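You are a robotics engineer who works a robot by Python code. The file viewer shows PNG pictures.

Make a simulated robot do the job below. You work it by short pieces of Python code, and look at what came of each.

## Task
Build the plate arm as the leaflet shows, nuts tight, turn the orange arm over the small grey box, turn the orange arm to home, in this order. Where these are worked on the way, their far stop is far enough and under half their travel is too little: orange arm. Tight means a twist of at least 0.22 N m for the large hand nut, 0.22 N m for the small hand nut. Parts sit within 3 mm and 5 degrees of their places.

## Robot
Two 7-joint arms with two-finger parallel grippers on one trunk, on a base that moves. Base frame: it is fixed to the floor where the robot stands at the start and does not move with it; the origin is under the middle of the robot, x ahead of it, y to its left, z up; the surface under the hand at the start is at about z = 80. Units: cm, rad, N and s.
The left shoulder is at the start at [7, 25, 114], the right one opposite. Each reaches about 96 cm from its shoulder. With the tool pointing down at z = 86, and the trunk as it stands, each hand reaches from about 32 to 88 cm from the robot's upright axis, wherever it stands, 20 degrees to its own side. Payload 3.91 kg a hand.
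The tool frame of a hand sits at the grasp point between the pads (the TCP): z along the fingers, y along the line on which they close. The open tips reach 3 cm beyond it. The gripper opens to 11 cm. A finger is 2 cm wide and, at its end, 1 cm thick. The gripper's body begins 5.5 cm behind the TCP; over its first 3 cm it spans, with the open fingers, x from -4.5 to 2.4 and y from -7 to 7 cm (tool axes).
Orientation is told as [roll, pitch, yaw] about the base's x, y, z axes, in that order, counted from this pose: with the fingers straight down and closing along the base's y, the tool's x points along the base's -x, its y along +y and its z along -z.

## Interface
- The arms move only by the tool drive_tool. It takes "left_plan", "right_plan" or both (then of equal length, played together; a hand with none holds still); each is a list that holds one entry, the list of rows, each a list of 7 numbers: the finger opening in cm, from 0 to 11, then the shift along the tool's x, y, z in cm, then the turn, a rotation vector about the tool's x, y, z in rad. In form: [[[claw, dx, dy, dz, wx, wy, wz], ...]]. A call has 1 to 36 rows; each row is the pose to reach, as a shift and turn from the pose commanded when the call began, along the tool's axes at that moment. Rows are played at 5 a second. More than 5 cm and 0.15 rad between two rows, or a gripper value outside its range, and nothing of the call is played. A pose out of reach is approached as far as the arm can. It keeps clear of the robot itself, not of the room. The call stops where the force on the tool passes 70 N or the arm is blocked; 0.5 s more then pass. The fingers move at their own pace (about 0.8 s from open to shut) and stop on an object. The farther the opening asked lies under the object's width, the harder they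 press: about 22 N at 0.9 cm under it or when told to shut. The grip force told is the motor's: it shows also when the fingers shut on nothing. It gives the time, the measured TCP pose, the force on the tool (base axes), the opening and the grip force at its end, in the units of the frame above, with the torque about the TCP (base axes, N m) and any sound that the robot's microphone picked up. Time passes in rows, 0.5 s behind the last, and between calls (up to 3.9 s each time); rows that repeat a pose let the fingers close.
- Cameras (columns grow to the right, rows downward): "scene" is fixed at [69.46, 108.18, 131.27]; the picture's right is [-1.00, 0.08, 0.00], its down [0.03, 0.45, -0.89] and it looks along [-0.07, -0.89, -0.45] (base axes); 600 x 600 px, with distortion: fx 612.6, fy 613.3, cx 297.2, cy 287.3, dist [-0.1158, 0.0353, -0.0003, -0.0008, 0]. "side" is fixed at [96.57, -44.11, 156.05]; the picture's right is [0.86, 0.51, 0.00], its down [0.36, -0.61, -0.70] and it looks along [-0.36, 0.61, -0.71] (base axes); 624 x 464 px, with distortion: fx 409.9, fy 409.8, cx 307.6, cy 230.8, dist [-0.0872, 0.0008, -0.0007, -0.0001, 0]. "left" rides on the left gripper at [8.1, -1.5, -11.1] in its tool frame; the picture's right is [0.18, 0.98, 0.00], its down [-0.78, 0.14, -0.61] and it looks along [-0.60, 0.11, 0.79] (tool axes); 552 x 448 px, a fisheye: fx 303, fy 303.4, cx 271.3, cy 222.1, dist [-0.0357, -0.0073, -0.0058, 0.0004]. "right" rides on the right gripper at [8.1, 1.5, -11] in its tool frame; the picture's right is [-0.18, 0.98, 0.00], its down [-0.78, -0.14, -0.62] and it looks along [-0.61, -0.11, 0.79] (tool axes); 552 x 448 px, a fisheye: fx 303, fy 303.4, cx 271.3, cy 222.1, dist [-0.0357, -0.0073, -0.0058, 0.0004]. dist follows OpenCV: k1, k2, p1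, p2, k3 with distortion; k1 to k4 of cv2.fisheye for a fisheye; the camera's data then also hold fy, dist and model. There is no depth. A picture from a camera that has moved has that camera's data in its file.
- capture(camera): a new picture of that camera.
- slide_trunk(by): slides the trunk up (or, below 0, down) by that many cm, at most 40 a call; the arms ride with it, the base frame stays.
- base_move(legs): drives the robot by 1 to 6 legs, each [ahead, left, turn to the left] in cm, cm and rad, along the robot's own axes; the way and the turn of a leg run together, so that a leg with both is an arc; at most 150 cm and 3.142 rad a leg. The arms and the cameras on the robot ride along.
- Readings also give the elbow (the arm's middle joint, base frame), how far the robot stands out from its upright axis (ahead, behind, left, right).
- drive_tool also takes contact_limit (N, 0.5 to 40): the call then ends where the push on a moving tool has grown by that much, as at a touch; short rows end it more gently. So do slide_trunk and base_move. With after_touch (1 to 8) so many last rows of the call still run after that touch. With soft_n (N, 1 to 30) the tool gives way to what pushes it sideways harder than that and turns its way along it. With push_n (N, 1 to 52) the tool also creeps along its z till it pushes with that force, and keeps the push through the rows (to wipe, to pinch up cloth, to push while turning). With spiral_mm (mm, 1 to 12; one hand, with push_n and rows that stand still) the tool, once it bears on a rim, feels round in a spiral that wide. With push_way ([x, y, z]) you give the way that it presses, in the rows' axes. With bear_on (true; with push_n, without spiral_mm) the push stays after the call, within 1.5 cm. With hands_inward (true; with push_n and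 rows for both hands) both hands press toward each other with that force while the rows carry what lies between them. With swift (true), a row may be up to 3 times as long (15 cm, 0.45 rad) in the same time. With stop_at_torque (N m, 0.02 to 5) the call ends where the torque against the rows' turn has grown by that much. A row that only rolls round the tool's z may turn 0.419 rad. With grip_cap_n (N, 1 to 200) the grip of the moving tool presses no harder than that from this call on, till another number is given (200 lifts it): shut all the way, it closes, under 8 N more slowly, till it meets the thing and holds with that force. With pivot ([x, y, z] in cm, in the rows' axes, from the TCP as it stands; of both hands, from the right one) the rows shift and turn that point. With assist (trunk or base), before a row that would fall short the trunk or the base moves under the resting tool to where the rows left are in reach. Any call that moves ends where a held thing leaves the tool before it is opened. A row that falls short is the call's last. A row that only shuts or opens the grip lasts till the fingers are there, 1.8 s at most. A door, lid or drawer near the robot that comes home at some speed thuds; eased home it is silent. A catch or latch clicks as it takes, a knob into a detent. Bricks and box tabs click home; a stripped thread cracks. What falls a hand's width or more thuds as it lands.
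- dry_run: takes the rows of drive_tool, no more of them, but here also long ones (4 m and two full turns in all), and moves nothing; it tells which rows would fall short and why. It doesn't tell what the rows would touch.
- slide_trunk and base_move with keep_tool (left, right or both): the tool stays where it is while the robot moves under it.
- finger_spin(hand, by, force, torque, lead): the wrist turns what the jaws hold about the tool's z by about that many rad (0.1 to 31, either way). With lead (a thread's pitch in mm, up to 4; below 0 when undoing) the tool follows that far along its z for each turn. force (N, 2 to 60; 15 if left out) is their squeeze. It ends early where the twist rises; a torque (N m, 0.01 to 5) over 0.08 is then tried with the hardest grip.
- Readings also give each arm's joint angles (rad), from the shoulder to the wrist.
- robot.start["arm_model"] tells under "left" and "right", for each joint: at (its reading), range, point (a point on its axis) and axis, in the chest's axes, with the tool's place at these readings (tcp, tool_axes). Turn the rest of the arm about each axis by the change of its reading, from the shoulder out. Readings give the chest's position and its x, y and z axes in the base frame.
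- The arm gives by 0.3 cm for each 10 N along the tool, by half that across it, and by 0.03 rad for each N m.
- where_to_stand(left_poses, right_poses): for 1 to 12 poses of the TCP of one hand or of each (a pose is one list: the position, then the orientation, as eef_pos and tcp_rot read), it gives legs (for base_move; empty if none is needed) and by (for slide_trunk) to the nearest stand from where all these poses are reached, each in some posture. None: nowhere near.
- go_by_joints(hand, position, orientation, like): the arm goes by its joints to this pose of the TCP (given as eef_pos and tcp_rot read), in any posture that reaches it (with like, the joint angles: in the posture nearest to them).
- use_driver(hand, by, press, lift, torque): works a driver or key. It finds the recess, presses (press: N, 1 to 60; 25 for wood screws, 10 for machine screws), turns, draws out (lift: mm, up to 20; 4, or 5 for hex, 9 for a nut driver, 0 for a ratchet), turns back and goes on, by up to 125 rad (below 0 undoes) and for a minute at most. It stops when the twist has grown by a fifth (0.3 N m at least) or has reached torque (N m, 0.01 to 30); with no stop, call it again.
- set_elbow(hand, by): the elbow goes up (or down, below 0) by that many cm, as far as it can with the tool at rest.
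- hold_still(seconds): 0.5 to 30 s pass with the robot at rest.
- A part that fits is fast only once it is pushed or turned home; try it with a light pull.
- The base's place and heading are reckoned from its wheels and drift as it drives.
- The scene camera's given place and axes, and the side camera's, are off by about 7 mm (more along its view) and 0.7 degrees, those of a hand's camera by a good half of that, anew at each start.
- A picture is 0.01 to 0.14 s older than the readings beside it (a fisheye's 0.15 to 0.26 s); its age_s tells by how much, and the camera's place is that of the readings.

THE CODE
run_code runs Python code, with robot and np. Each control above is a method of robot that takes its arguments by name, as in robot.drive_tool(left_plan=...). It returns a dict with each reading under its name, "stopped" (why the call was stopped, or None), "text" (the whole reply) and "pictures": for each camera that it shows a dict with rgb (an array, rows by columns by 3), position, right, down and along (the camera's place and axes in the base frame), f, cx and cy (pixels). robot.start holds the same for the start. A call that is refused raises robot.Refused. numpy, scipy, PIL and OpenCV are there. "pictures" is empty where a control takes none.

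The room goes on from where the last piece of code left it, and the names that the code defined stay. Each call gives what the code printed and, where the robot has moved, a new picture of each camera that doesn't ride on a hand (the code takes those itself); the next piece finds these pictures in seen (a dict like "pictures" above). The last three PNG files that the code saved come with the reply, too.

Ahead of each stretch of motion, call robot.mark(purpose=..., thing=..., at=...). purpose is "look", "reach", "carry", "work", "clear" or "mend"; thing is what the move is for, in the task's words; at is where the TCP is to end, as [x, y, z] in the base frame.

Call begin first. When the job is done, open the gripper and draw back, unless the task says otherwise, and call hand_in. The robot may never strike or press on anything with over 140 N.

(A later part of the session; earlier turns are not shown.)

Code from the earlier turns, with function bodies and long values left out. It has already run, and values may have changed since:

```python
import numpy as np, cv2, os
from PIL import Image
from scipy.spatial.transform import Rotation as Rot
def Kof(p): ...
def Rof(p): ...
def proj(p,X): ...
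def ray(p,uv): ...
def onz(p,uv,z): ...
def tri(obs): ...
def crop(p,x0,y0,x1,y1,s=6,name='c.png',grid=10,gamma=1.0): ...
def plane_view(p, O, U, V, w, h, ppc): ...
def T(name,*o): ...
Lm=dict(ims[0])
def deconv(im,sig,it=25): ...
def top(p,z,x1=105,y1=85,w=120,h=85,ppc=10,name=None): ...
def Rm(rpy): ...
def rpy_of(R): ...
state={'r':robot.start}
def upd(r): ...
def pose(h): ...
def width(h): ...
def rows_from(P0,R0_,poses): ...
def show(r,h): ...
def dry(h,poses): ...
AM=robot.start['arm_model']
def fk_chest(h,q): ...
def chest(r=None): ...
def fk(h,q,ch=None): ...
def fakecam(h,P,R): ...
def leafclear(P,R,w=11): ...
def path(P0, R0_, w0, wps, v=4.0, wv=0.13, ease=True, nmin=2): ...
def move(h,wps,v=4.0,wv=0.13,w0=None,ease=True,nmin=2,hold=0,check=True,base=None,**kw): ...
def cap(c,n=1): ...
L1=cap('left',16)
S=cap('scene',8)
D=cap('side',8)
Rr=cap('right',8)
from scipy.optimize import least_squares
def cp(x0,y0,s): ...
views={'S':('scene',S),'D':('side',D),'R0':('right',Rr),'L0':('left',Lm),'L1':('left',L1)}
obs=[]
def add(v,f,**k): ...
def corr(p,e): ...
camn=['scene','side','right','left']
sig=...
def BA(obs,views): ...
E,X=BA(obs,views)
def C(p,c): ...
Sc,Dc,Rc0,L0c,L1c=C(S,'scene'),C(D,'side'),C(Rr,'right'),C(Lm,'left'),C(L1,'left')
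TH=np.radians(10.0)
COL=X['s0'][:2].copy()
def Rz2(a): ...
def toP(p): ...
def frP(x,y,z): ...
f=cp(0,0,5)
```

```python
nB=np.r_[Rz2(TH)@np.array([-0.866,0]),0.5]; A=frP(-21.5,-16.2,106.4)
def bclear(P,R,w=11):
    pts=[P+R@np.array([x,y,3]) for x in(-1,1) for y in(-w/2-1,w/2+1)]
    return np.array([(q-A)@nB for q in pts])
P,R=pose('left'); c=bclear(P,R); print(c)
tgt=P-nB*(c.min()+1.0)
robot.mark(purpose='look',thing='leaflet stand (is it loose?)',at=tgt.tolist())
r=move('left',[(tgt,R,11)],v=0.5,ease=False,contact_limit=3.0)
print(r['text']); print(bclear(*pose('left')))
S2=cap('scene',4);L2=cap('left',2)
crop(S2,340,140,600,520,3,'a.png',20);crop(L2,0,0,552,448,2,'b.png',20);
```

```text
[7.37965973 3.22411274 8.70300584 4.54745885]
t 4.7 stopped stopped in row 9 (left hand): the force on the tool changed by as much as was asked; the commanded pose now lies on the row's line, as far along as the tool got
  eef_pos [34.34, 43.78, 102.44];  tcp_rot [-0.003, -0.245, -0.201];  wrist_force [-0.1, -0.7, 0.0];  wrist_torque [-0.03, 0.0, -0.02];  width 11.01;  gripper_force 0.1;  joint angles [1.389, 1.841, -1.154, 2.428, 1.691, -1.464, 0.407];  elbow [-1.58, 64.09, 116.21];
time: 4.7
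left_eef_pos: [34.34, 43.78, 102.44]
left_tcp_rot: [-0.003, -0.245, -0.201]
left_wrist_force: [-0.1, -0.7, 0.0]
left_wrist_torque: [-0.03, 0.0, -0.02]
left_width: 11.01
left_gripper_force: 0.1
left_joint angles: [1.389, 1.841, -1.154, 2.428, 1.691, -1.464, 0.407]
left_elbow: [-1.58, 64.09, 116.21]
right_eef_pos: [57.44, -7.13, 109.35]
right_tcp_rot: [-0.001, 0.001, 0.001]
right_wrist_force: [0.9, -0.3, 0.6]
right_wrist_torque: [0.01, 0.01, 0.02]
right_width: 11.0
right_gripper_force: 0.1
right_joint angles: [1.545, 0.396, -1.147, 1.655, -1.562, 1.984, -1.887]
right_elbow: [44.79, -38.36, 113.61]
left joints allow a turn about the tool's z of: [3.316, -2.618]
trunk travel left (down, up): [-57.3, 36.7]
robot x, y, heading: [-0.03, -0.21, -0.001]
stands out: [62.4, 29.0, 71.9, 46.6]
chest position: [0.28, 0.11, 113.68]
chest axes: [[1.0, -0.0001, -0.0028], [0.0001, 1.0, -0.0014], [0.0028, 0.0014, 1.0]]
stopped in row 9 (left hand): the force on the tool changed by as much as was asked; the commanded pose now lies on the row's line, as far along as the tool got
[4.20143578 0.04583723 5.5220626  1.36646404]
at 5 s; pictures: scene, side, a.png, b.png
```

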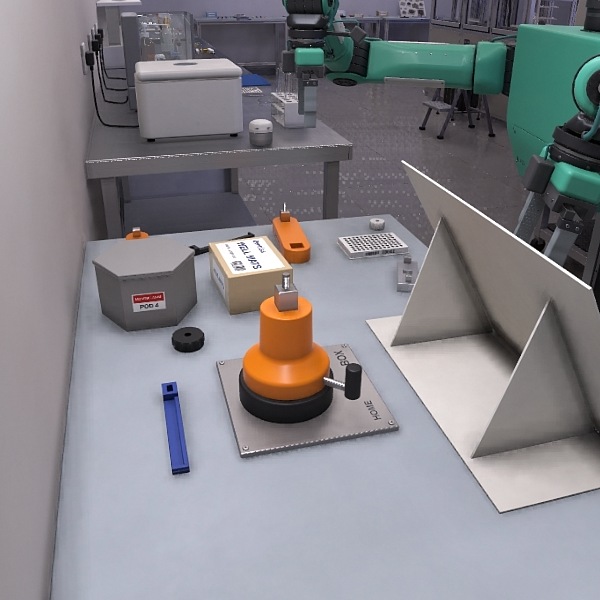

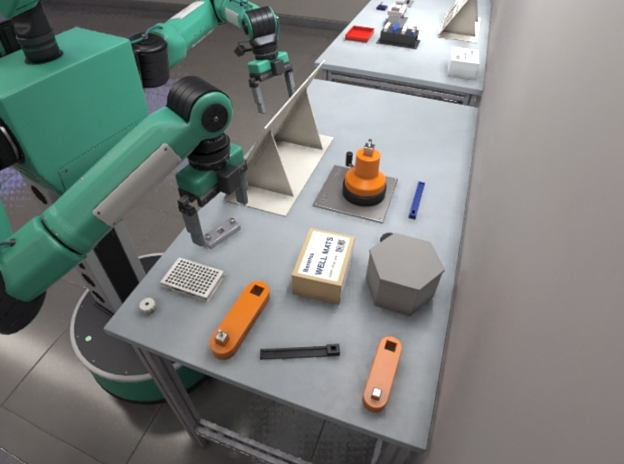

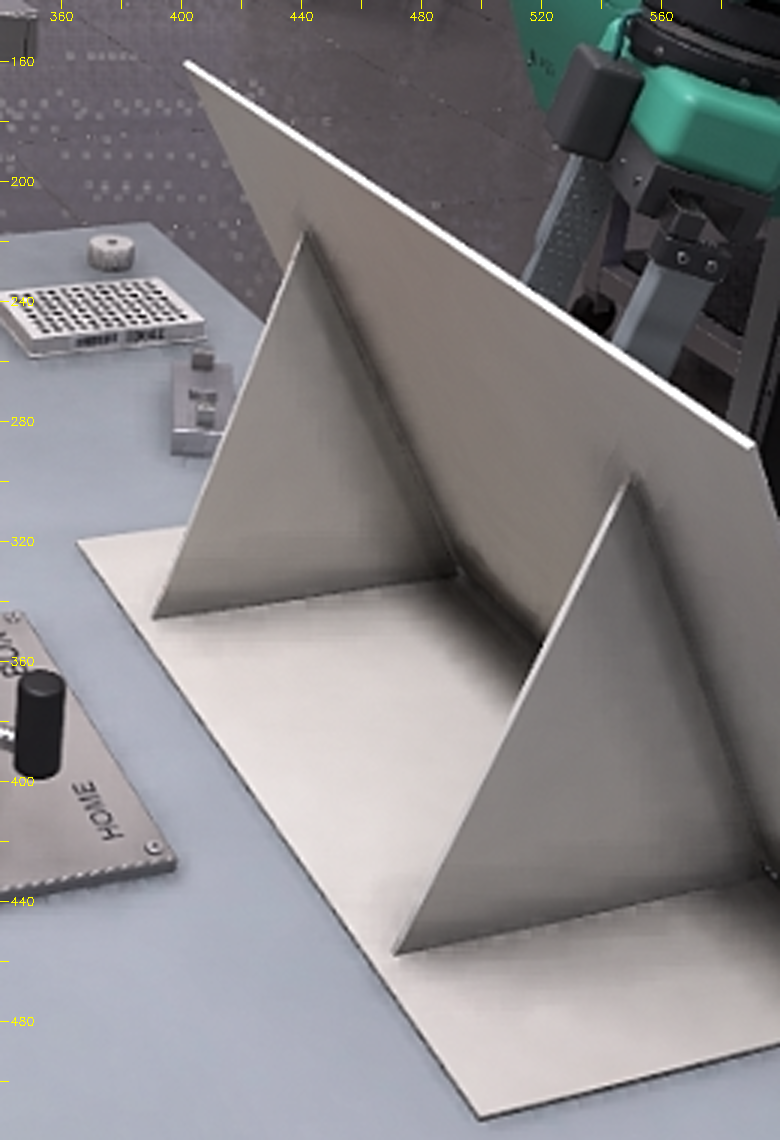

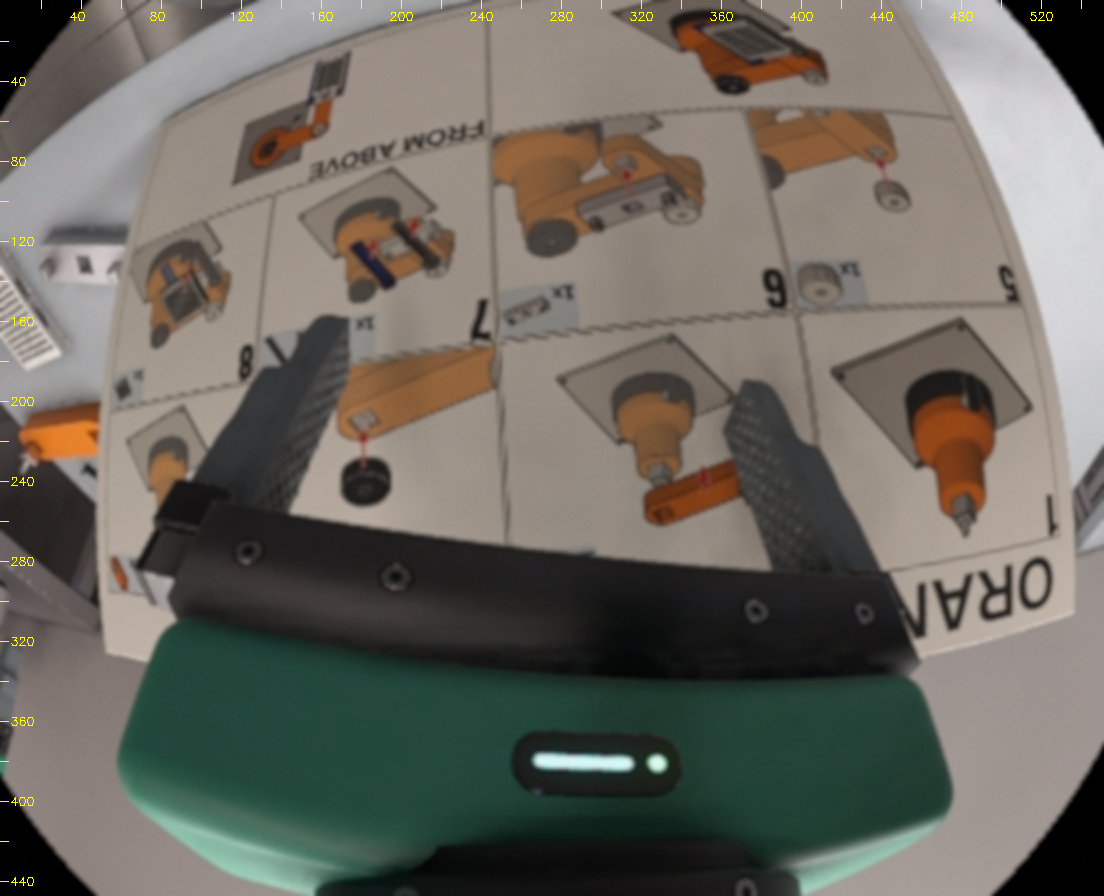

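```python
D2=cap('side',4)
c=crop(D2,0,0,330,330,4,None,20,gamma=0.8)
Dc2=C(D2,'side')
def draw(c,p,pts,x0,y0,s,col=(255,0,0),r=2):
    for u,v in proj(p,pts): cv2.circle(c,(int(round((u-x0+.5)*s)),int(round((v-y0+.5)*s))),r,col,-1)
def line3(a,b,n=30): return np.linspace(a,b,n)
for x,col in((10,(255,0,0)),(15,(0,0,255))):
    draw(c,Dc2,np.r_[line3((x,-15,124),(x,15,124)),line3((x,-15,124),(x,-15,94)),line3((x,-15,94),(x,15,94)),line3((x,15,124),(x,15,94))],0,0,4,col)
Image.fromarray(c).save('a.png')
c=crop(S2,420,0,600,300,4,None,20,gamma=0.8)
for x,col in((10,(255,0,0)),(15,(0,0,255))):
    draw(c,C(S2,'scene'),np.r_[line3((x,-15,124),(x,15,124)),line3((x,-15,124),(x,-15,94)),line3((x,-15,94),(x,15,94)),line3((x,15,124),(x,15,94))],420,0,4,col)
Image.fromarray(c).save('b.png')
crop(D2,100,330,440,464,4,'c.png',20,gamma=0.5);
```

```text
at 5 s; pictures: a.png, b.png, c.png
```

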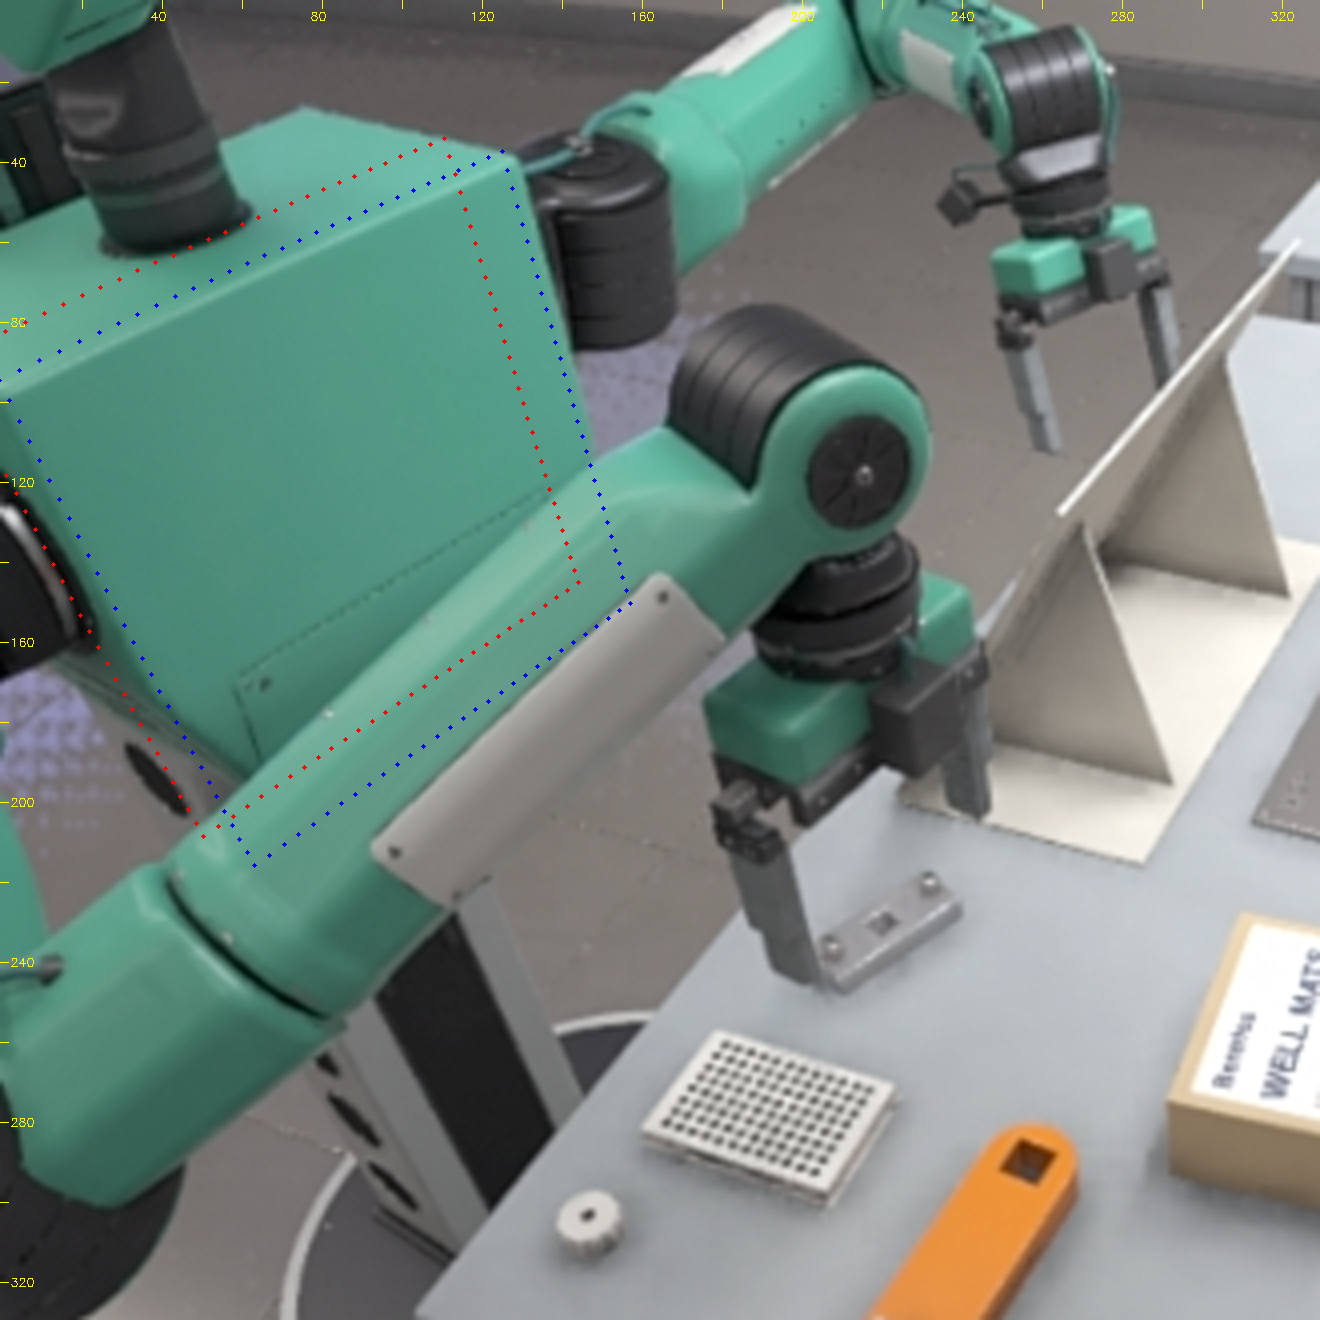

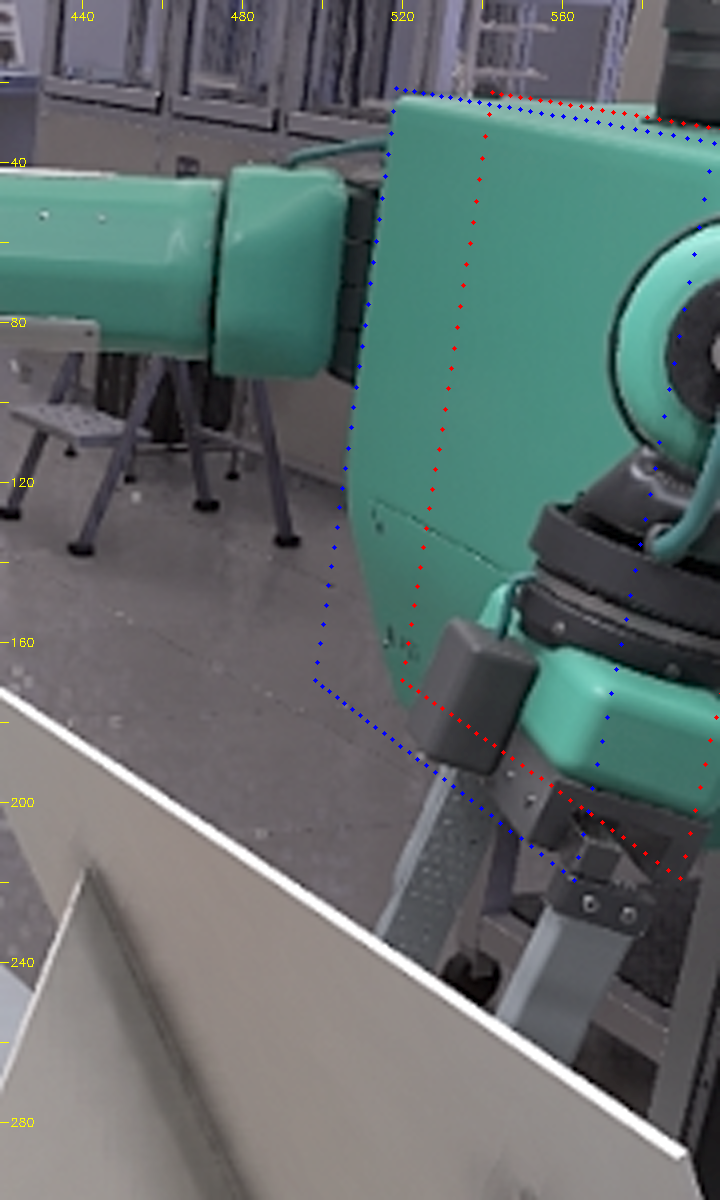

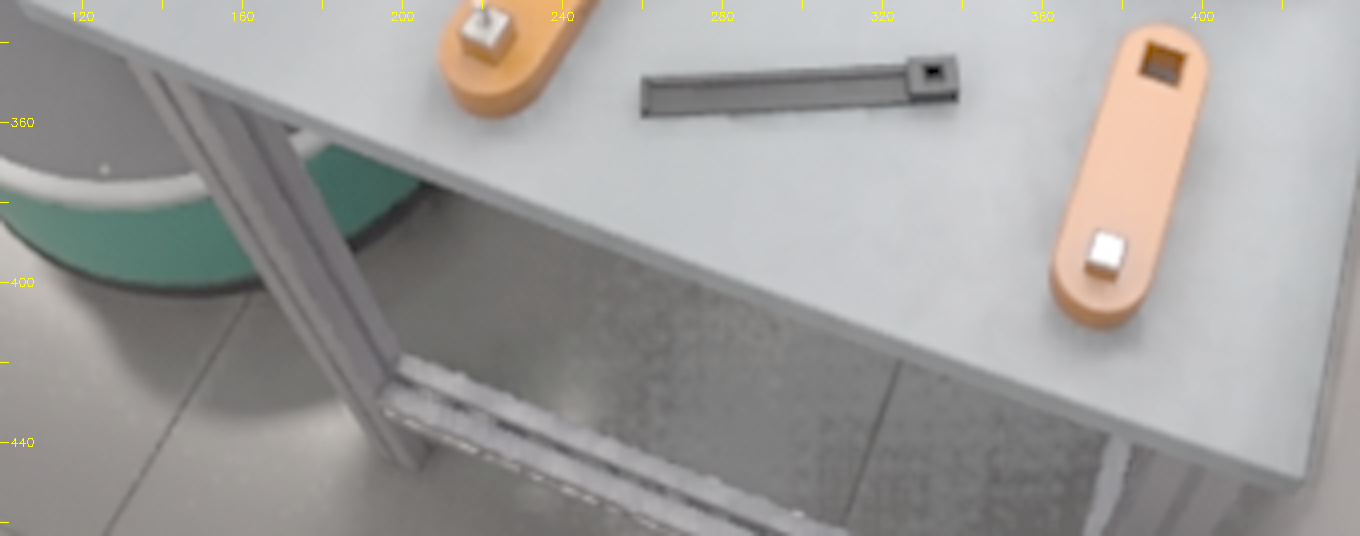

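```python
RP=Rot.from_euler('z',TH).as_matrix()
def tool_from(z,x):
    z=np.array(z,float);z/=np.linalg.norm(z);x=np.array(x,float);x-=z*(x@z);x/=np.linalg.norm(x)
    return np.array([x,np.cross(z,x),z]).T
Sc2=C(S2,'scene')
f=cp(340,140,3)
tl=tri([(Sc2,f(753,444)),(Dc2,(324.3,60.0))]);trr=tri([(Sc2,f(187,63)),(Dc2,(264.7,127.7))])
print(toP(tl[0]),tl[1],toP(trr[0]),trr[1])
topmid=(tl[0]+trr[0])/2; ev=(tl[0]-trr[0]); ev[2]=0; ev/=np.linalg.norm(ev); print(topmid,ev,np.degrees(np.arctan2(ev[1],ev[0])))
Xd=np.array([ev[1],-ev[0],0]); zs=-0.5*Xd+np.array([0,0,-0.866])
Rg=tool_from(zs,ev); Pg=topmid+1.3*zs
print(Pg,rpy_of(Rg))
Yp=RP[:,1];Xp=RP[:,0]
P,R=pose('left')
Rmid=Rm((0,-0.1,-0.5))
seq=[(P+np.array([-1,0,9]),Rmid,8),(Pg-7*zs,Rg,4),(Pg,Rg,4),(Pg+[0,0,1.5],Rg,0),(Pg+[0,0,1.5]+19*Yp,Rg,0),(Pg+[0,0,1.5]+38*Yp,Rg,0),(Pg+38*Yp,Rg,0),(Pg+38*Yp-7*zs,Rg,4)]
print(dry('left',seq))
Rg2=tool_from(zs,-ev)
seq2=[(seq[0][0],Rm((0,-0.1,0.3)),8)]+[(p,Rg2,w) for p,r,w in seq[1:]]
print(dry('left',seq2))
```

```text
[[-21.16660343  25.50962978 106.31302013]] [[-1.3, 1.0], [-0.3, -0.4]] [[-21.34832647 -16.24849651 106.35329041]] [[-0.2, 0.1], [-0.1, -0.1]]
[ 42.72881779  42.83719396 106.33315527] [-0.16936089  0.9855541   0.        ] 99.75066177188512
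[ 42.08820763  42.72710938 105.20735527] [-5.23611478e-01 -2.22044605e-16 -1.40061517e+00]
left hand would fall short: row 5, 6, 7, 8 (row 5: joint 3, 6 at its end (1 is at the shoulder); short by 10.6 cm and 0.0 rad; another posture of the arm reaches the last pose; with assist the robot looks for a place from which the rows are in reach)
every row is in reach
at 5 s; pictures: scene, side
```

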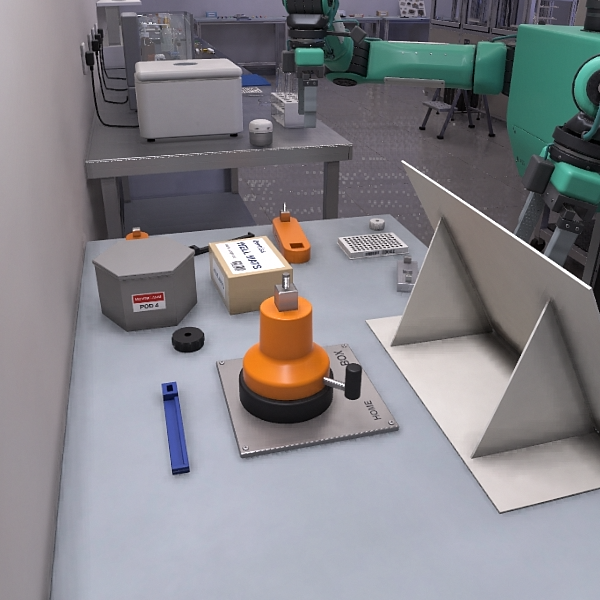

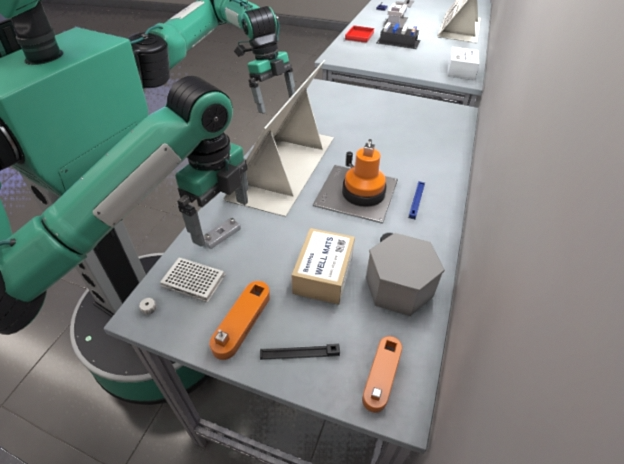

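```python
def jac(h,q):
    m=AM[h]; R=np.eye(3); t=np.zeros(3); pts=[];ax=[]
    for i in range(7):
        a=np.array(m['axis'][i]);a=a/np.linalg.norm(a);p=np.array(m['point'][i])
        pts.append(R@p+t);ax.append(R@a)
        th=q[i]-m['at'][i];K=np.array([[0,-a[2],a[1]],[a[2],0,-a[0]],[-a[1],a[0],0]])
        Ri=np.eye(3)+np.sin(th)*K+(1-np.cos(th))*K@K
        t=R@(p-Ri@p)+t; R=R@Ri
    P=R@np.array(m['tcp'])+t; Rt=R@np.array(m['tool_axes']).T
    J=np.array([np.r_[np.cross(ax[i],P-pts[i]),ax[i]*20] for i in range(7)]).T
    return P,Rt,J,pts
def ik(h,P,R,q0,ch=None,it=60,ez=None):
    c,Rc=ch or chest(); Pt=Rc.T@(P-c); Rt=Rc.T@R; q=np.array(q0,float); rg=np.array(AM[h]['range'])
    for k in range(it):
        p,r,J,pts=jac(h,q); e=np.r_[Pt-p,Rot.from_matrix(Rt@r.T).as_rotvec()*20]
        pen=np.maximum(0,q-(rg[:,1]-0.15))-np.maximum(0,(rg[:,0]+0.15)-q)
        Ji=J.T@np.linalg.inv(J@J.T+0.5*np.eye(6))
        dq=Ji@e-(np.eye(7)-Ji@J)@(0.5*pen)
        dq*=min(1,0.3/max(1e-9,np.abs(dq).max())); q=np.clip(q+dq,rg[:,0],rg[:,1])
        if np.abs(dq).max()<1e-3: break
    p,r,J,pts=jac(h,q); err=np.linalg.norm(np.r_[Pt-p,Rot.from_matrix(Rt@r.T).as_rotvec()*20])
    return q,err,[c+Rc@x for x in pts]
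def track(h,wps,q0=None,ch=None,start=None,verbose=True):
    q=np.array(state['r'][h+'_joint angles'] if q0 is None else q0); P,R=start or pose(h); out=[]
    for w in wps:
        em=0
        for p,r,_ in path(P,R,0,[w],ease=False):
            q,e,pts=ik(h,p,r,q,ch); em=max(em,e)
        P,R=np.array(w[0],float),w[1]; out.append((q,em))
        if verbose: print(P.round(1),'err',round(em,1),q.round(2),'elbow',pts[3].round(0),'wrist',pts[5].round(0))
    return out
track('left',seq2);print();track('left',seq);
```

```text
[ 33.3  43.8 111.4] err 0.0 [ 1.37  1.65 -0.81  2.31  1.89 -1.91  1.02] elbow [  6.  65. 115.] wrist [ 32.  43. 130.]
[ 45.5  43.3 111.3] err 1.3 [ 2.49  1.05 -2.45  1.7   2.28 -1.93  2.23] elbow [ 21.  59. 129.] wrist [ 55.  45. 128.]
[ 42.1  42.7 105.2] err 0.0 [ 2.43  1.18 -2.42  1.86  2.19 -1.86  2.31] elbow [ 19.  61. 125.] wrist [ 51.  44. 122.]
[ 42.1  42.7 106.7] err 0.0 [ 2.46  1.17 -2.42  1.85  2.21 -1.88  2.31] elbow [ 19.  61. 126.] wrist [ 51.  44. 123.]
[ 38.8  61.4 106.7] err 5.1 [ 2.64  1.43 -2.52  1.58  1.86 -2.01  1.89] elbow [ 12.  64. 119.] wrist [ 48.  63. 123.]
[ 35.5  80.1 106.7] err 6.6 [ 2.56  1.4  -2.51  1.03  1.51 -2.01  1.24] elbow [ 13.  64. 119.] wrist [ 45.  82. 123.]
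[ 35.5  80.1 105.2] err 4.3 [ 2.52  1.42 -2.5   1.04  1.51 -2.01  1.25] elbow [ 12.  64. 119.] wrist [ 45.  82. 122.]
[ 38.9  80.7 111.3] err 4.0 [ 2.44  1.22 -2.53  0.82  1.63 -2.01  1.14] elbow [ 18.  62. 124.] wrist [ 48.  82. 128.]

[ 33.3  43.8 111.4] err 0.0 [ 1.48  1.67 -0.93  2.28  1.94 -1.88  0.19] elbow [  5.  65. 115.] wrist [ 32.  45. 130.]
[ 45.5  43.3 111.3] err 0.0 [ 2.49  1.05 -2.44  1.7   2.28 -1.93 -0.91] elbow [ 21.  59. 129.] wrist [ 55.  45. 128.]
[ 42.1  42.7 105.2] err 0.0 [ 2.43  1.18 -2.42  1.86  2.19 -1.86 -0.83] elbow [ 19.  61. 125.] wrist [ 51.  44. 122.]
[ 42.1  42.7 106.7] err 0.0 [ 2.46  1.17 -2.42  1.85  2.21 -1.88 -0.83] elbow [ 19.  61. 126.] wrist [ 51.  44. 123.]
[ 38.8  61.4 106.7] err 5.1 [ 2.64  1.43 -2.52  1.58  1.86 -2.01 -1.25] elbow [ 12.  64. 119.] wrist [ 48.  63. 123.]
[ 35.5  80.1 106.7] err 6.6 [ 2.56  1.4  -2.51  1.03  1.51 -2.01 -1.9 ] elbow [ 13.  64. 119.] wrist [ 45.  82. 123.]
[ 35.5  80.1 105.2] err 4.3 [ 2.52  1.42 -2.5   1.04  1.51 -2.01 -1.89] elbow [ 12.  64. 119.] wrist [ 45.  82. 122.]
[ 38.9  80.7 111.3] err 4.0 [ 2.44  1.22 -2.53  0.82  1.63 -2.01 -2.  ] elbow [ 18.  62. 124.] wrist [ 48.  82. 128.]
at 5 s; pictures: none, as the robot has not moved
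```

```python
dg=np.radians
def down(yaw): return Rm((0,0,dg(yaw)))
tg=[('l1 pick',(59.9,-8.1,83.3),-84),('l1 place',frP(0,5.5,103),-260),('ln pick',(78.4,27.75,83.3),-90),('ln place',frP(0,0,102),-90),
('l2 pick',(91,-3.5,83.3),-82),('l2 place',frP(-4,14,104),-170),('sn pick',(40.3,-17.6,83.3),-90),('sn place',frP(0,14,104),-90),
('cb pick',(39.9,8.6,83.3),-108),('cb place',frP(-11,14,106),-80),('bk pick',(80,-6,83.3),-145),('bk place',frP(-11,18.2,107),-170),
('bl pick',(79.8,40.8,83.3),-260),('bl place',frP(-11,9.8,107),-170),('wp pick',(43.5,-6.5,83.5),-170),('wp place',frP(-19,14,108),-170),('h0',(56.7,47.5,89),-90),('h1',(59,34.2,89),-90)]
def chat(bx,by,th,dz): 
    Rc=Rot.from_euler('z',th).as_matrix(); return np.array([bx,by,113.9+dz])+Rc@np.array([0.35,0.3,0]),Rc
def margin(h,q): rg=np.array(AM[h]['range']); return np.minimum(q-rg[:,0],rg[:,1]-q)
def best_ik(h,P,R,ch,yaw=None):
    q0=np.array(robot.start[h+'_joint angles']); best=None
    for j7 in (-2,0,2):
        q=q0.copy(); q[6]=j7; q,e,pts=ik(h,np.array(P,float),R,q,ch,it=80)
        sc=(-e if e>0.2 else margin(h,q).min())
        if best is None or sc>best[0]: best=(sc,q,pts)
    return best
for cand in [(2,20.6,0.5,0),(8,25,0.175,6),(3,22,0.4,6),(3,20,0.5,8)]:
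    ch=chat(*cand); sh=ch[0]+ch[1]@np.array([6.57,-25.12,0]); print(cand,'shoulder',sh.round(1),'P',toP(ch[0]).round(1))
    for n,p,y in tg:
        sc,q,pts=best_ik('right',p,down(y),ch)
        print('  ',n,round(np.linalg.norm(np.array(p)+[0,0,19]-sh),1),round(sc,2),q.round(2),pts[3].round(0))
```

```text
(2, 20.6, 0.5, 0) shoulder [ 20.    2.1 113.9] P [[-65.   -9.8 113.9]]
   l1 pick 42.8 0.44 [ 0.9   1.7  -1.3   2.07 -1.69  1.19 -0.77] [ 37. -34. 116.]
   l1 place 63.3 0.11 [ 1.5   0.3  -1.23  1.32 -1.72  1.86  2.89] [ 59.  12. 112.]
   ln pick 64.8 0.48 [ 1.26  0.67 -1.35  1.25 -1.81  1.52 -0.52] [ 59.  -3. 105.]
   ln place 60.1 0.17 [ 1.49  0.44 -1.26  1.46 -1.68  1.84 -0.08] [ 60.   6. 112.]
   l2 pick 72.2 0.54 [ 1.23  0.95 -1.25  0.82 -1.74  1.47 -1.36] [ 56. -14. 106.]
   l2 place 65.9 0.17 [ 1.54  0.11 -1.27  1.2  -1.7   1.84  1.4 ] [ 56.  19. 114.]
   sn pick 30.6 0.08 [ 0.87  2.22 -1.7   2.43 -1.86  0.81 -0.77] [ 21. -35. 128.]
   sn place 68.8 0.2 [ 1.57  0.08 -1.31  1.04 -1.7   1.8  -0.12] [ 56.  20. 115.]
   cb pick 23.9 -4.86 [ 0.81  1.35 -1.31  2.51 -2.07  1.47  0.52] [ 46. -28. 107.]
   cb place 61.4 0.14 [ 1.57  0.12 -1.27  1.4  -1.62  1.86  0.03] [ 56.  19. 114.]
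   bk pick 61.7 0.6 [ 1.11  1.28 -1.27  1.39 -1.68  1.41 -0.01] [ 49. -25. 108.]
   bk place 64.8 0.14 [ 1.59  0.01 -1.27  1.25 -1.65  1.86  1.56] [ 54.  23. 115.]
   bl pick 72.2 0.46 [ 1.29  0.31 -1.27  0.82 -1.91  1.55  2.38] [ 58.  11. 104.]
   bl place 58.6 0.14 [ 1.59  0.23 -1.29  1.52 -1.56  1.86  1.62] [ 58.  15. 115.]
   wp pick 27.5 -0.28 [ 0.78  1.91 -1.43  2.51 -1.95  1.03  1.06] [ 31. -35. 122.]
   wp place 57.0 0.14 [ 1.61  0.1  -1.28  1.58 -1.52  1.86  1.82] [ 56.  19. 116.]
   h0 58.7 0.35 [ 1.33  0.33 -1.4   1.52 -1.8   1.66  0.09] [ 58.  11. 105.]
   h1 50.9 0.33 [ 1.27  0.65 -1.34  1.81 -1.79  1.67  0.04] [ 59.  -3. 105.]
(8, 25, 0.175, 6) shoulder [ 19.1   1.8 119.9] P [[-58.2  -6.6 119.9]]
   l1 pick 45.5 0.53 [ 0.95  1.31 -1.36  1.99 -1.87  1.29 -0.8 ] [ 36. -34. 113.]
   l1 place 63.7 0.15 [ 1.38 -0.04 -1.26  1.3  -1.84  1.82  2.85] [ 57.  12. 113.]
   ln pick 67.1 0.57 [ 1.24  0.31 -1.48  1.14 -1.85  1.44 -0.57] [ 57.  -2. 108.]
   ln place 60.6 0.27 [ 1.44  0.12 -1.37  1.44 -1.73  1.74 -0.1 ] [ 59.   6. 115.]
   l2 pick 74.2 0.62 [ 1.25  0.55 -1.36  0.66 -1.77  1.39 -1.44] [ 56. -11. 109.]
   l2 place 66.1 0.19 [ 1.48 -0.21 -1.36  1.19 -1.74  1.75  1.37] [ 55.  19. 117.]
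   sn pick 33.7 0.17 [ 0.7   1.83 -1.51  2.34 -2.03  0.89 -0.71] [ 21. -38. 126.]
   sn place 69.0 0.16 [ 1.51 -0.24 -1.39  1.03 -1.72  1.71 -0.14] [ 55.  20. 118.]
   cb pick 28.1 0.01 [ 0.88  1.04 -1.56  2.5  -2.25  1.51  0.4 ] [ 42. -28. 106.]
   cb place 61.4 0.21 [ 1.5  -0.19 -1.36  1.41 -1.68  1.78  0.01] [ 56.  18. 118.]
   bk pick 63.8 0.6 [ 1.12  0.9  -1.31  1.3  -1.81  1.41 -0.05] [ 48. -24. 109.]
   bk place 64.7 0.11 [ 1.55 -0.29 -1.39  1.26 -1.64  1.74  1.55] [ 54.  22. 120.]
   bl pick 74.3 0.32 [ 1.24 -0.08 -1.36  0.65 -1.96  1.45  2.29] [ 55.  13. 107.]
   bl place 58.4 0.19 [ 1.48 -0.09 -1.33  1.53 -1.67  1.82  1.6 ] [ 57.  14. 117.]
   wp pick 31.1 0.09 [ 0.73  1.53 -1.39  2.42 -2.11  1.18  1.  ] [ 29. -37. 117.]
   wp place 56.6 0.18 [ 1.5  -0.21 -1.33  1.6  -1.63  1.83  1.79] [ 55.  19. 118.]
   h0 60.4 0.4 [ 1.28 -0.   -1.54  1.45 -1.86  1.57  0.05] [ 57.  10. 109.]
   h1 52.8 0.42 [ 1.25  0.33 -1.5   1.74 -1.88  1.59 -0.  ] [ 57.  -3. 108.]
(3, 22, 0.4, 6) shoulder [ 19.    1.8 119.9] P [[-63.7  -8.6 119.9]]
   l1 pick 45.6 0.53 [ 0.87  1.52 -1.35  1.98 -1.81  1.16 -0.76] [ 38. -34. 118.]
   l1 place 63.7 0.16 [ 1.37  0.18 -1.2   1.3  -1.85  1.83  2.84] [ 57.  12. 113.]
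   ln pick 67.1 0.58 [ 1.22  0.53 -1.41  1.13 -1.83  1.43 -0.57] [ 57.  -2. 108.]
   ln place 60.6 0.26 [ 1.42  0.34 -1.33  1.44 -1.73  1.74 -0.11] [ 59.   6. 115.]
   l2 pick 74.3 0.61 [ 1.21  0.76 -1.3   0.65 -1.74  1.38 -1.44] [ 56. -11. 110.]
   l2 place 66.1 0.25 [ 1.47  0.01 -1.32  1.19 -1.76  1.76  1.37] [ 55.  19. 116.]
   sn pick 33.8 0.17 [ 0.73  1.98 -1.66  2.34 -2.04  0.74 -0.61] [ 25. -36. 130.]
   sn place 69.0 0.29 [ 1.5  -0.02 -1.36  1.03 -1.73  1.72 -0.15] [ 55.  20. 118.]
   cb pick 28.1 0.01 [ 0.82  1.22 -1.5   2.5  -2.23  1.41  0.47] [ 44. -28. 109.]
   cb place 61.4 0.22 [ 1.49  0.04 -1.33  1.41 -1.69  1.79  0.  ] [ 56.  18. 117.]
   bk pick 63.9 0.65 [ 1.04  1.11 -1.26  1.29 -1.75  1.35 -0.05] [ 49. -24. 111.]
   bk place 64.6 0.21 [ 1.51 -0.08 -1.32  1.26 -1.71  1.8   1.54] [ 54.  22. 118.]
   bl pick 74.3 0.53 [ 1.24  0.13 -1.3   0.64 -1.95  1.45  2.29] [ 55.  13. 108.]
   bl place 58.4 0.17 [ 1.47  0.13 -1.29  1.53 -1.68  1.83  1.59] [ 57.  14. 117.]
   wp pick 31.2 0.1 [ 0.68  1.7  -1.43  2.42 -2.11  1.02  1.1 ] [ 33. -36. 123.]
   wp place 56.6 0.16 [ 1.49  0.01 -1.3   1.6  -1.65  1.84  1.79] [ 55.  19. 117.]
   h0 60.4 0.44 [ 1.28  0.22 -1.48  1.45 -1.85  1.56  0.05] [ 57.  10. 109.]
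   h1 52.8 0.43 [ 1.22  0.55 -1.43  1.74 -1.87  1.58  0.  ] [ 57.  -3. 108.]
(3, 20, 0.5, 8) shoulder [ 21.    1.5 121.9] P [[-64.1 -10.6 121.9]]
   l1 pick 44.6 0.5 [ 0.8   1.6  -1.39  2.01 -1.83  1.03 -0.69] [ 41. -33. 122.]
   l1 place 62.5 0.12 [ 1.31  0.27 -1.15  1.35 -1.9   1.84  2.88] [ 59.  12. 113.]
   ln pick 66.1 0.62 [ 1.17  0.63 -1.4   1.19 -1.84  1.39 -0.52] [ 59.  -3. 109.]
   ln place 59.4 0.29 [ 1.39  0.44 -1.33  1.49 -1.75  1.72 -0.06] [ 60.   6. 116.]
   l2 pick 72.9 0.67 [ 1.13  0.91 -1.28  0.77 -1.71  1.34 -1.37] [ 56. -14. 111.]
   l2 place 65.1 0.26 [ 1.43  0.11 -1.32  1.23 -1.78  1.74  1.42] [ 57.  19. 117.]
   sn pick 33.5 0.16 [ 0.69  2.   -1.79  2.35 -2.21  0.63 -0.43] [ 30. -36. 133.]
   sn place 68.0 0.31 [ 1.47  0.09 -1.36  1.09 -1.75  1.7  -0.09] [ 57.  19. 119.]
   cb pick 28.1 0.01 [ 0.76  1.25 -1.54  2.5  -2.32  1.36  0.57] [ 48. -26. 111.]
   cb place 60.5 0.24 [ 1.46  0.12 -1.34  1.44 -1.71  1.77  0.05] [ 57.  18. 118.]
   bk pick 62.7 0.77 [ 1.03  1.23 -1.36  1.35 -1.68  1.24  0.01] [ 50. -25. 114.]
   bk place 63.8 0.22 [ 1.47  0.01 -1.32  1.3  -1.73  1.78  1.58] [ 55.  22. 119.]
   bl pick 73.4 0.58 [ 1.2   0.25 -1.28  0.73 -1.95  1.43  2.35] [ 57.  12. 108.]
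   bl place 57.4 0.19 [ 1.43  0.22 -1.29  1.57 -1.71  1.82  1.64] [ 59.  14. 117.]
   wp pick 30.8 0.09 [ 0.62  1.74 -1.51  2.43 -2.23  0.92  1.25] [ 38. -35. 126.]
   wp place 55.8 0.18 [ 1.45  0.09 -1.31  1.63 -1.68  1.83  1.83] [ 57.  19. 118.]
   h0 59.9 0.47 [ 1.25  0.3  -1.48  1.47 -1.87  1.54  0.09] [ 58.  11. 110.]
   h1 52.0 0.46 [ 1.18  0.63 -1.43  1.77 -1.89  1.54  0.05] [ 59.  -3. 110.]
at 5 s; pictures: none, as the robot has not moved
```

```python
P,R=pose('left')
for dz in (10,12):
  for phi in (0,20):
    zt=np.cos(dg(phi))*zs+np.sin(dg(phi))*ev
    Rg2=tool_from(zt,-ev)
    sq=[(Pg-7*zs,Rg2,4),(Pg,Rg2,4),(Pg+[0,0,1.5]+19*Yp,Rg2,0),(Pg+[0,0,1.5]+38*Yp,Rg2,0),(Pg+38*Yp-5*zs,Rg2,4)]
    print('dz',dz,'phi',phi)
    o=track('left',sq,ch=chat(0,0,0,dz),start=(P+[0,0,dz],R))
    q=o[-1][0]
    for t in np.linspace(0,1,15):
        q,e,pts=ik('left',sq[-1][0],Rg2,q,chat(2*t,20.6*t,0.5*t,dz))
    print('  after base',round(e,1),q.round(2),pts[3].round(0))
    track('left',[(Pg+38*Yp,Rg2,4),(Pg+[0,0,1.5]+19*Yp-3.5*Xp,Rg2,0),(Pg+[0,0,1.5]-3.5*Xp,Rg2,0),(Pg-3.5*Xp-7*zs,Rg2,0)],q0=q,ch=chat(2,20.6,0.5,dz),start=sq[-1][:2])
print(onz(Dc,[(316,62),(478,95)],80))
```

```text
dz 10 phi 0
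[ 45.5  43.3 111.3] err 0.0 [ 2.08  1.18 -2.13  1.77  2.08 -1.86  2.29] elbow [ 22.  62. 131.] wrist [ 55.  45. 128.]
[ 42.1  42.7 105.2] err 0.0 [ 2.02  1.25 -2.18  1.89  2.01 -1.75  2.32] elbow [ 20.  63. 129.] wrist [ 51.  44. 122.]
[ 38.8  61.4 106.7] err 0.0 [ 2.35  1.49 -2.43  1.62  1.78 -1.99  1.87] elbow [ 11.  65. 126.] wrist [ 48.  63. 123.]
[ 35.5  80.1 106.7] err 0.7 [ 2.28  1.47 -2.43  1.08  1.57 -1.98  1.3 ] elbow [ 12.  65. 127.] wrist [ 45.  82. 123.]
[ 38.   80.6 109.5] err 0.0 [ 2.25  1.37 -2.44  0.98  1.63 -1.99  1.26] elbow [ 15.  64. 129.] wrist [ 47.  82. 126.]
  after base 0.0 [ 1.99  0.65 -2.26  1.34  2.1  -1.78  1.74] [ 12.  81. 136.]
[ 35.5  80.1 105.2] err 0.0 [ 1.96  0.7  -2.29  1.44  2.07 -1.7   1.78] elbow [ 10.  82. 135.] wrist [ 45.  82. 122.]
[ 35.3  60.8 106.7] err 0.0 [ 2.01  0.55 -2.19  1.79  2.22 -1.56  2.22] elbow [ 15.  79. 138.] wrist [ 45.  62. 123.]
[ 38.6  42.1 106.7] err 0.0 [ 1.96  0.2  -2.05  1.76  2.37 -1.42  2.5 ] elbow [ 26.  69. 138.] wrist [ 48.  44. 123.]
[ 42.1  42.7 111.3] err 0.0 [ 2.    0.17 -2.01  1.64  2.42 -1.54  2.45] elbow [ 26.  68. 140.] wrist [ 51.  44. 128.]
dz 10 phi 20
[ 45.5  43.3 111.3] err 0.0 [ 2.26  0.99 -2.42  1.82  1.98 -1.87  2.28] elbow [ 26.  58. 138.] wrist [ 55.  38. 127.]
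[ 42.1  42.7 105.2] err 0.0 [ 2.16  1.05 -2.42  1.94  1.89 -1.78  2.36] elbow [ 25.  59. 134.] wrist [ 52.  38. 121.]
[ 38.8  61.4 106.7] err 0.6 [ 2.32  1.43 -2.45  1.76  1.52 -2.01  1.9 ] elbow [ 13.  65. 128.] wrist [ 49.  57. 122.]
[ 35.5  80.1 106.7] err 1.3 [ 2.34  1.54 -2.42  1.33  1.2  -1.97  1.35] elbow [ 10.  65. 125.] wrist [ 45.  75. 122.]
[ 38.   80.6 109.5] err 0.0 [ 2.33  1.45 -2.43  1.24  1.27 -1.97  1.33] elbow [ 13.  65. 127.] wrist [ 48.  76. 125.]
  after base 0.0 [ 1.99  0.61 -2.23  1.47  1.81 -1.83  1.83] [ 13.  80. 137.]
[ 35.5  80.1 105.2] err 0.0 [ 1.95  0.66 -2.26  1.56  1.77 -1.76  1.89] elbow [ 12.  81. 135.] wrist [ 45.  75. 121.]
[ 35.3  60.8 106.7] err 0.0 [ 1.96  0.46 -2.13  1.83  2.   -1.74  2.34] elbow [ 18.  77. 137.] wrist [ 45.  56. 122.]
[ 38.6  42.1 106.7] err 0.0 [ 1.91  0.07 -1.98  1.72  2.19 -1.7   2.61] elbow [ 29.  65. 137.] wrist [ 49.  37. 122.]
[ 42.1  42.7 111.3] err 0.0 [ 1.95  0.05 -1.95  1.6   2.23 -1.8   2.53] elbow [ 29.  64. 138.] wrist [ 52.  38. 127.]
dz 12 phi 0
[ 45.5  43.3 111.3] err 0.0 [ 1.96  1.2  -2.02  1.77  2.04 -1.86  2.3 ] elbow [ 22.  62. 131.] wrist [ 55.  45. 128.]
[ 42.1  42.7 105.2] err 0.0 [ 1.89  1.26 -2.07  1.88  1.96 -1.74  2.32] elbow [ 20.  63. 129.] wrist [ 51.  44. 122.]
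[ 38.8  61.4 106.7] err 0.0 [ 2.29  1.49 -2.42  1.62  1.77 -1.94  1.86] elbow [ 11.  65. 128.] wrist [ 48.  63. 123.]
[ 35.5  80.1 106.7] err 0.0 [ 2.22  1.46 -2.43  1.08  1.59 -1.93  1.3 ] elbow [ 12.  65. 128.] wrist [ 45.  82. 123.]
[ 38.   80.6 109.5] err 0.0 [ 2.2   1.37 -2.43  0.98  1.65 -1.94  1.26] elbow [ 15.  64. 130.] wrist [ 47.  82. 126.]
  after base 0.0 [ 1.95  0.65 -2.24  1.34  2.08 -1.76  1.75] [ 12.  81. 137.]
[ 35.5  80.1 105.2] err 0.0 [ 1.91  0.7  -2.26  1.43  2.04 -1.68  1.79] elbow [ 10.  82. 136.] wrist [ 45.  82. 122.]
[ 35.3  60.8 106.7] err 0.0 [ 1.96  0.56 -2.17  1.79  2.18 -1.54  2.23] elbow [ 15.  79. 138.] wrist [ 45.  62. 123.]
[ 38.6  42.1 106.7] err 0.0 [ 1.91  0.2  -2.04  1.76  2.32 -1.41  2.52] elbow [ 26.  69. 138.] wrist [ 48.  44. 123.]
[ 42.1  42.7 111.3] err 0.0 [ 1.95  0.18 -1.99  1.64  2.37 -1.53  2.47] elbow [ 26.  68. 140.] wrist [ 51.  44. 128.]
dz 12 phi 20
[ 45.5  43.3 111.3] err 0.0 [ 2.18  1.01 -2.36  1.83  1.94 -1.86  2.3 ] elbow [ 26.  58. 138.] wrist [ 55.  38. 127.]
[ 42.1  42.7 105.2] err 0.0 [ 2.11  1.05 -2.41  1.93  1.87 -1.75  2.37] elbow [ 26.  59. 135.] wrist [ 52.  38. 121.]
[ 38.8  61.4 106.7] err 0.0 [ 2.26  1.43 -2.44  1.75  1.51 -1.98  1.91] elbow [ 13.  65. 129.] wrist [ 49.  57. 122.]
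[ 35.5  80.1 106.7] err 0.0 [ 2.28  1.53 -2.42  1.32  1.23 -1.92  1.37] elbow [ 10.  65. 127.] wrist [ 45.  75. 122.]
[ 38.   80.6 109.5] err 0.0 [ 2.27  1.45 -2.42  1.24  1.28 -1.92  1.35] elbow [ 13.  65. 129.] wrist [ 48.  76. 125.]
  after base 0.0 [ 1.94  0.62 -2.2   1.47  1.78 -1.81  1.84] [ 13.  80. 137.]
[ 35.5  80.1 105.2] err 0.0 [ 1.9   0.66 -2.23  1.56  1.74 -1.75  1.9 ] elbow [ 12.  81. 136.] wrist [ 45.  75. 121.]
[ 35.3  60.8 106.7] err 0.0 [ 1.91  0.46 -2.11  1.82  1.95 -1.74  2.35] elbow [ 19.  77. 137.] wrist [ 45.  56. 122.]
[ 38.6  42.1 106.7] err 0.0 [ 1.85  0.08 -1.97  1.72  2.14 -1.7   2.63] elbow [ 29.  66. 136.] wrist [ 49.  37. 122.]
[ 42.1  42.7 111.3] err 0.0 [ 1.89  0.06 -1.93  1.6   2.18 -1.8   2.55] elbow [ 29.  65. 138.] wrist [ 52.  38. 127.]
[[  6.84830352 116.38061972  80.        ]
 [ 78.45697552 123.2283098   80.        ]]
at 5 s; pictures: none, as the robot has not moved
```

```python
Rg2=tool_from(zs,-ev)
robot.mark(purpose='reach',thing='leaflet stand (in the way of the orange arm)',at=Pg.round(1).tolist())
r=upd(robot.slide_trunk(by=12)); show(r,'left'); print(r['chest position'])
P,R=pose('left')
wps=[(Pg-5.5*zs,Rg2,4)]
ps=path(P,R,11,wps,wv=0.14)
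# lowest finger point against the board's top edge
print([ (round(min((p+r@np.array([x,y,3]))[2] for x in(-1,1) for y in(-w/2-1,w/2+1)),1)) for p,r,w in ps])
print(dry('left',ps))
print(dry('left',[(Pg-5.5*zs,Rg2,4),(Pg,Rg2,4),(Pg+[0,0,1.5],Rg2,0),(Pg+[0,0,1.5]+19*Yp,Rg2,0),(Pg+[0,0,1.5]+38*Yp,Rg2,0),(Pg+38*Yp,Rg2,0),(Pg+38*Yp-5*zs,Rg2,4)]))
```

```text
t 6.7 stopped None
  eef_pos [34.34, 43.85, 114.44];  tcp_rot [-0.004, -0.243, -0.201];  wrist_force [-0.4, -0.3, -0.7];  wrist_torque [-0.03, -0.02, 0.01];  width 11.01;  gripper_force 0.0;  joint angles [1.408, 1.841, -1.176, 2.429, 1.684, -1.464, 0.407];  elbow [-1.54, 64.28, 128.29];
[0.41, 0.14, 125.88]
[np.float64(111.1), np.float64(110.8), np.float64(110.4), np.float64(110.0), np.float64(109.6), np.float64(109.2), np.float64(108.8), np.float64(108.4), np.float64(108.0), np.float64(107.6), np.float64(107.2), np.float64(106.9), np.float64(106.6), np.float64(106.3), np.float64(106.1), np.float64(105.9), np.float64(105.9)]
every row is in reach
every row is in reach
at 7 s; pictures: scene, side
```

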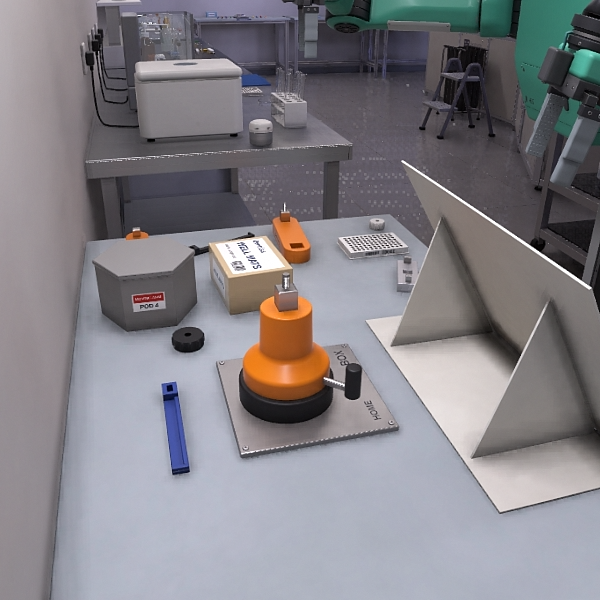

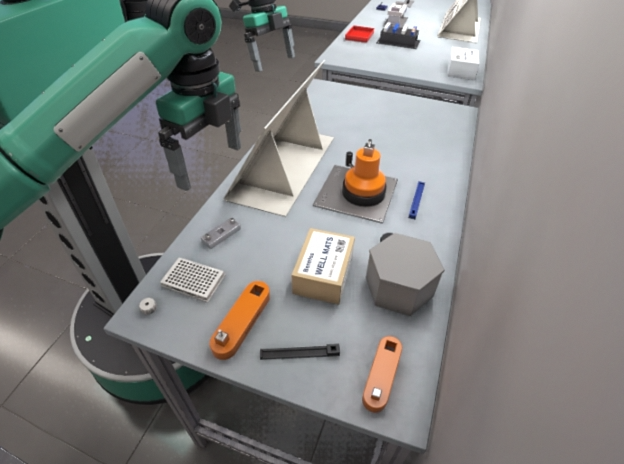

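```python
def boardclear(p,r,w,top=topmid):
    d=[]
    for x in(-1,1):
        for y in(-w/2-1,-w/2,w/2,w/2+1):
            for z in(3,1,-2):
                q=p+r@np.array([x,y,z])-top; s=q@zs; n=q@np.cross(zs,ev)
                d.append(np.hypot(n,min(s,0)))
    return round(min(d),1)
P,R=pose('left')
wps=[(Pg-7.5*zs,Rg2,4),(Pg,Rg2,3.5)]
print([boardclear(*x) for x in path(P,R,11,wps,wv=0.14)])
r=move('left',wps,wv=0.14,w0=11)
Lc=cap('left');S3=cap('scene')
crop(Lc,0,0,552,448,2,'a.png',20);crop(S3,380,60,600,330,4,'b.png',20);
```

```text
[np.float64(6.5), np.float64(6.0), np.float64(5.6), np.float64(4.8), np.float64(4.5), np.float64(4.3), np.float64(4.5), np.float64(4.6), np.float64(4.8), np.float64(4.9), np.float64(5.0), np.float64(4.9), np.float64(4.7), np.float64(4.4), np.float64(4.1), np.float64(3.8), np.float64(1.9), np.float64(1.8), np.float64(1.7)]
t 11.1 stopped None
  eef_pos [42.14, 42.54, 105.17];  tcp_rot [0.523, -0.001, 1.748];  wrist_force [0.4, 0.4, 0.0];  wrist_torque [0.04, 0.0, -0.03];  width 3.52;  gripper_force 0.0;  joint angles [1.347, 1.3, -1.464, 1.89, 1.848, -1.859, 2.377];  elbow [19.26, 63.06, 124.95];
at 11 s; pictures: scene, side, a.png, b.png
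```

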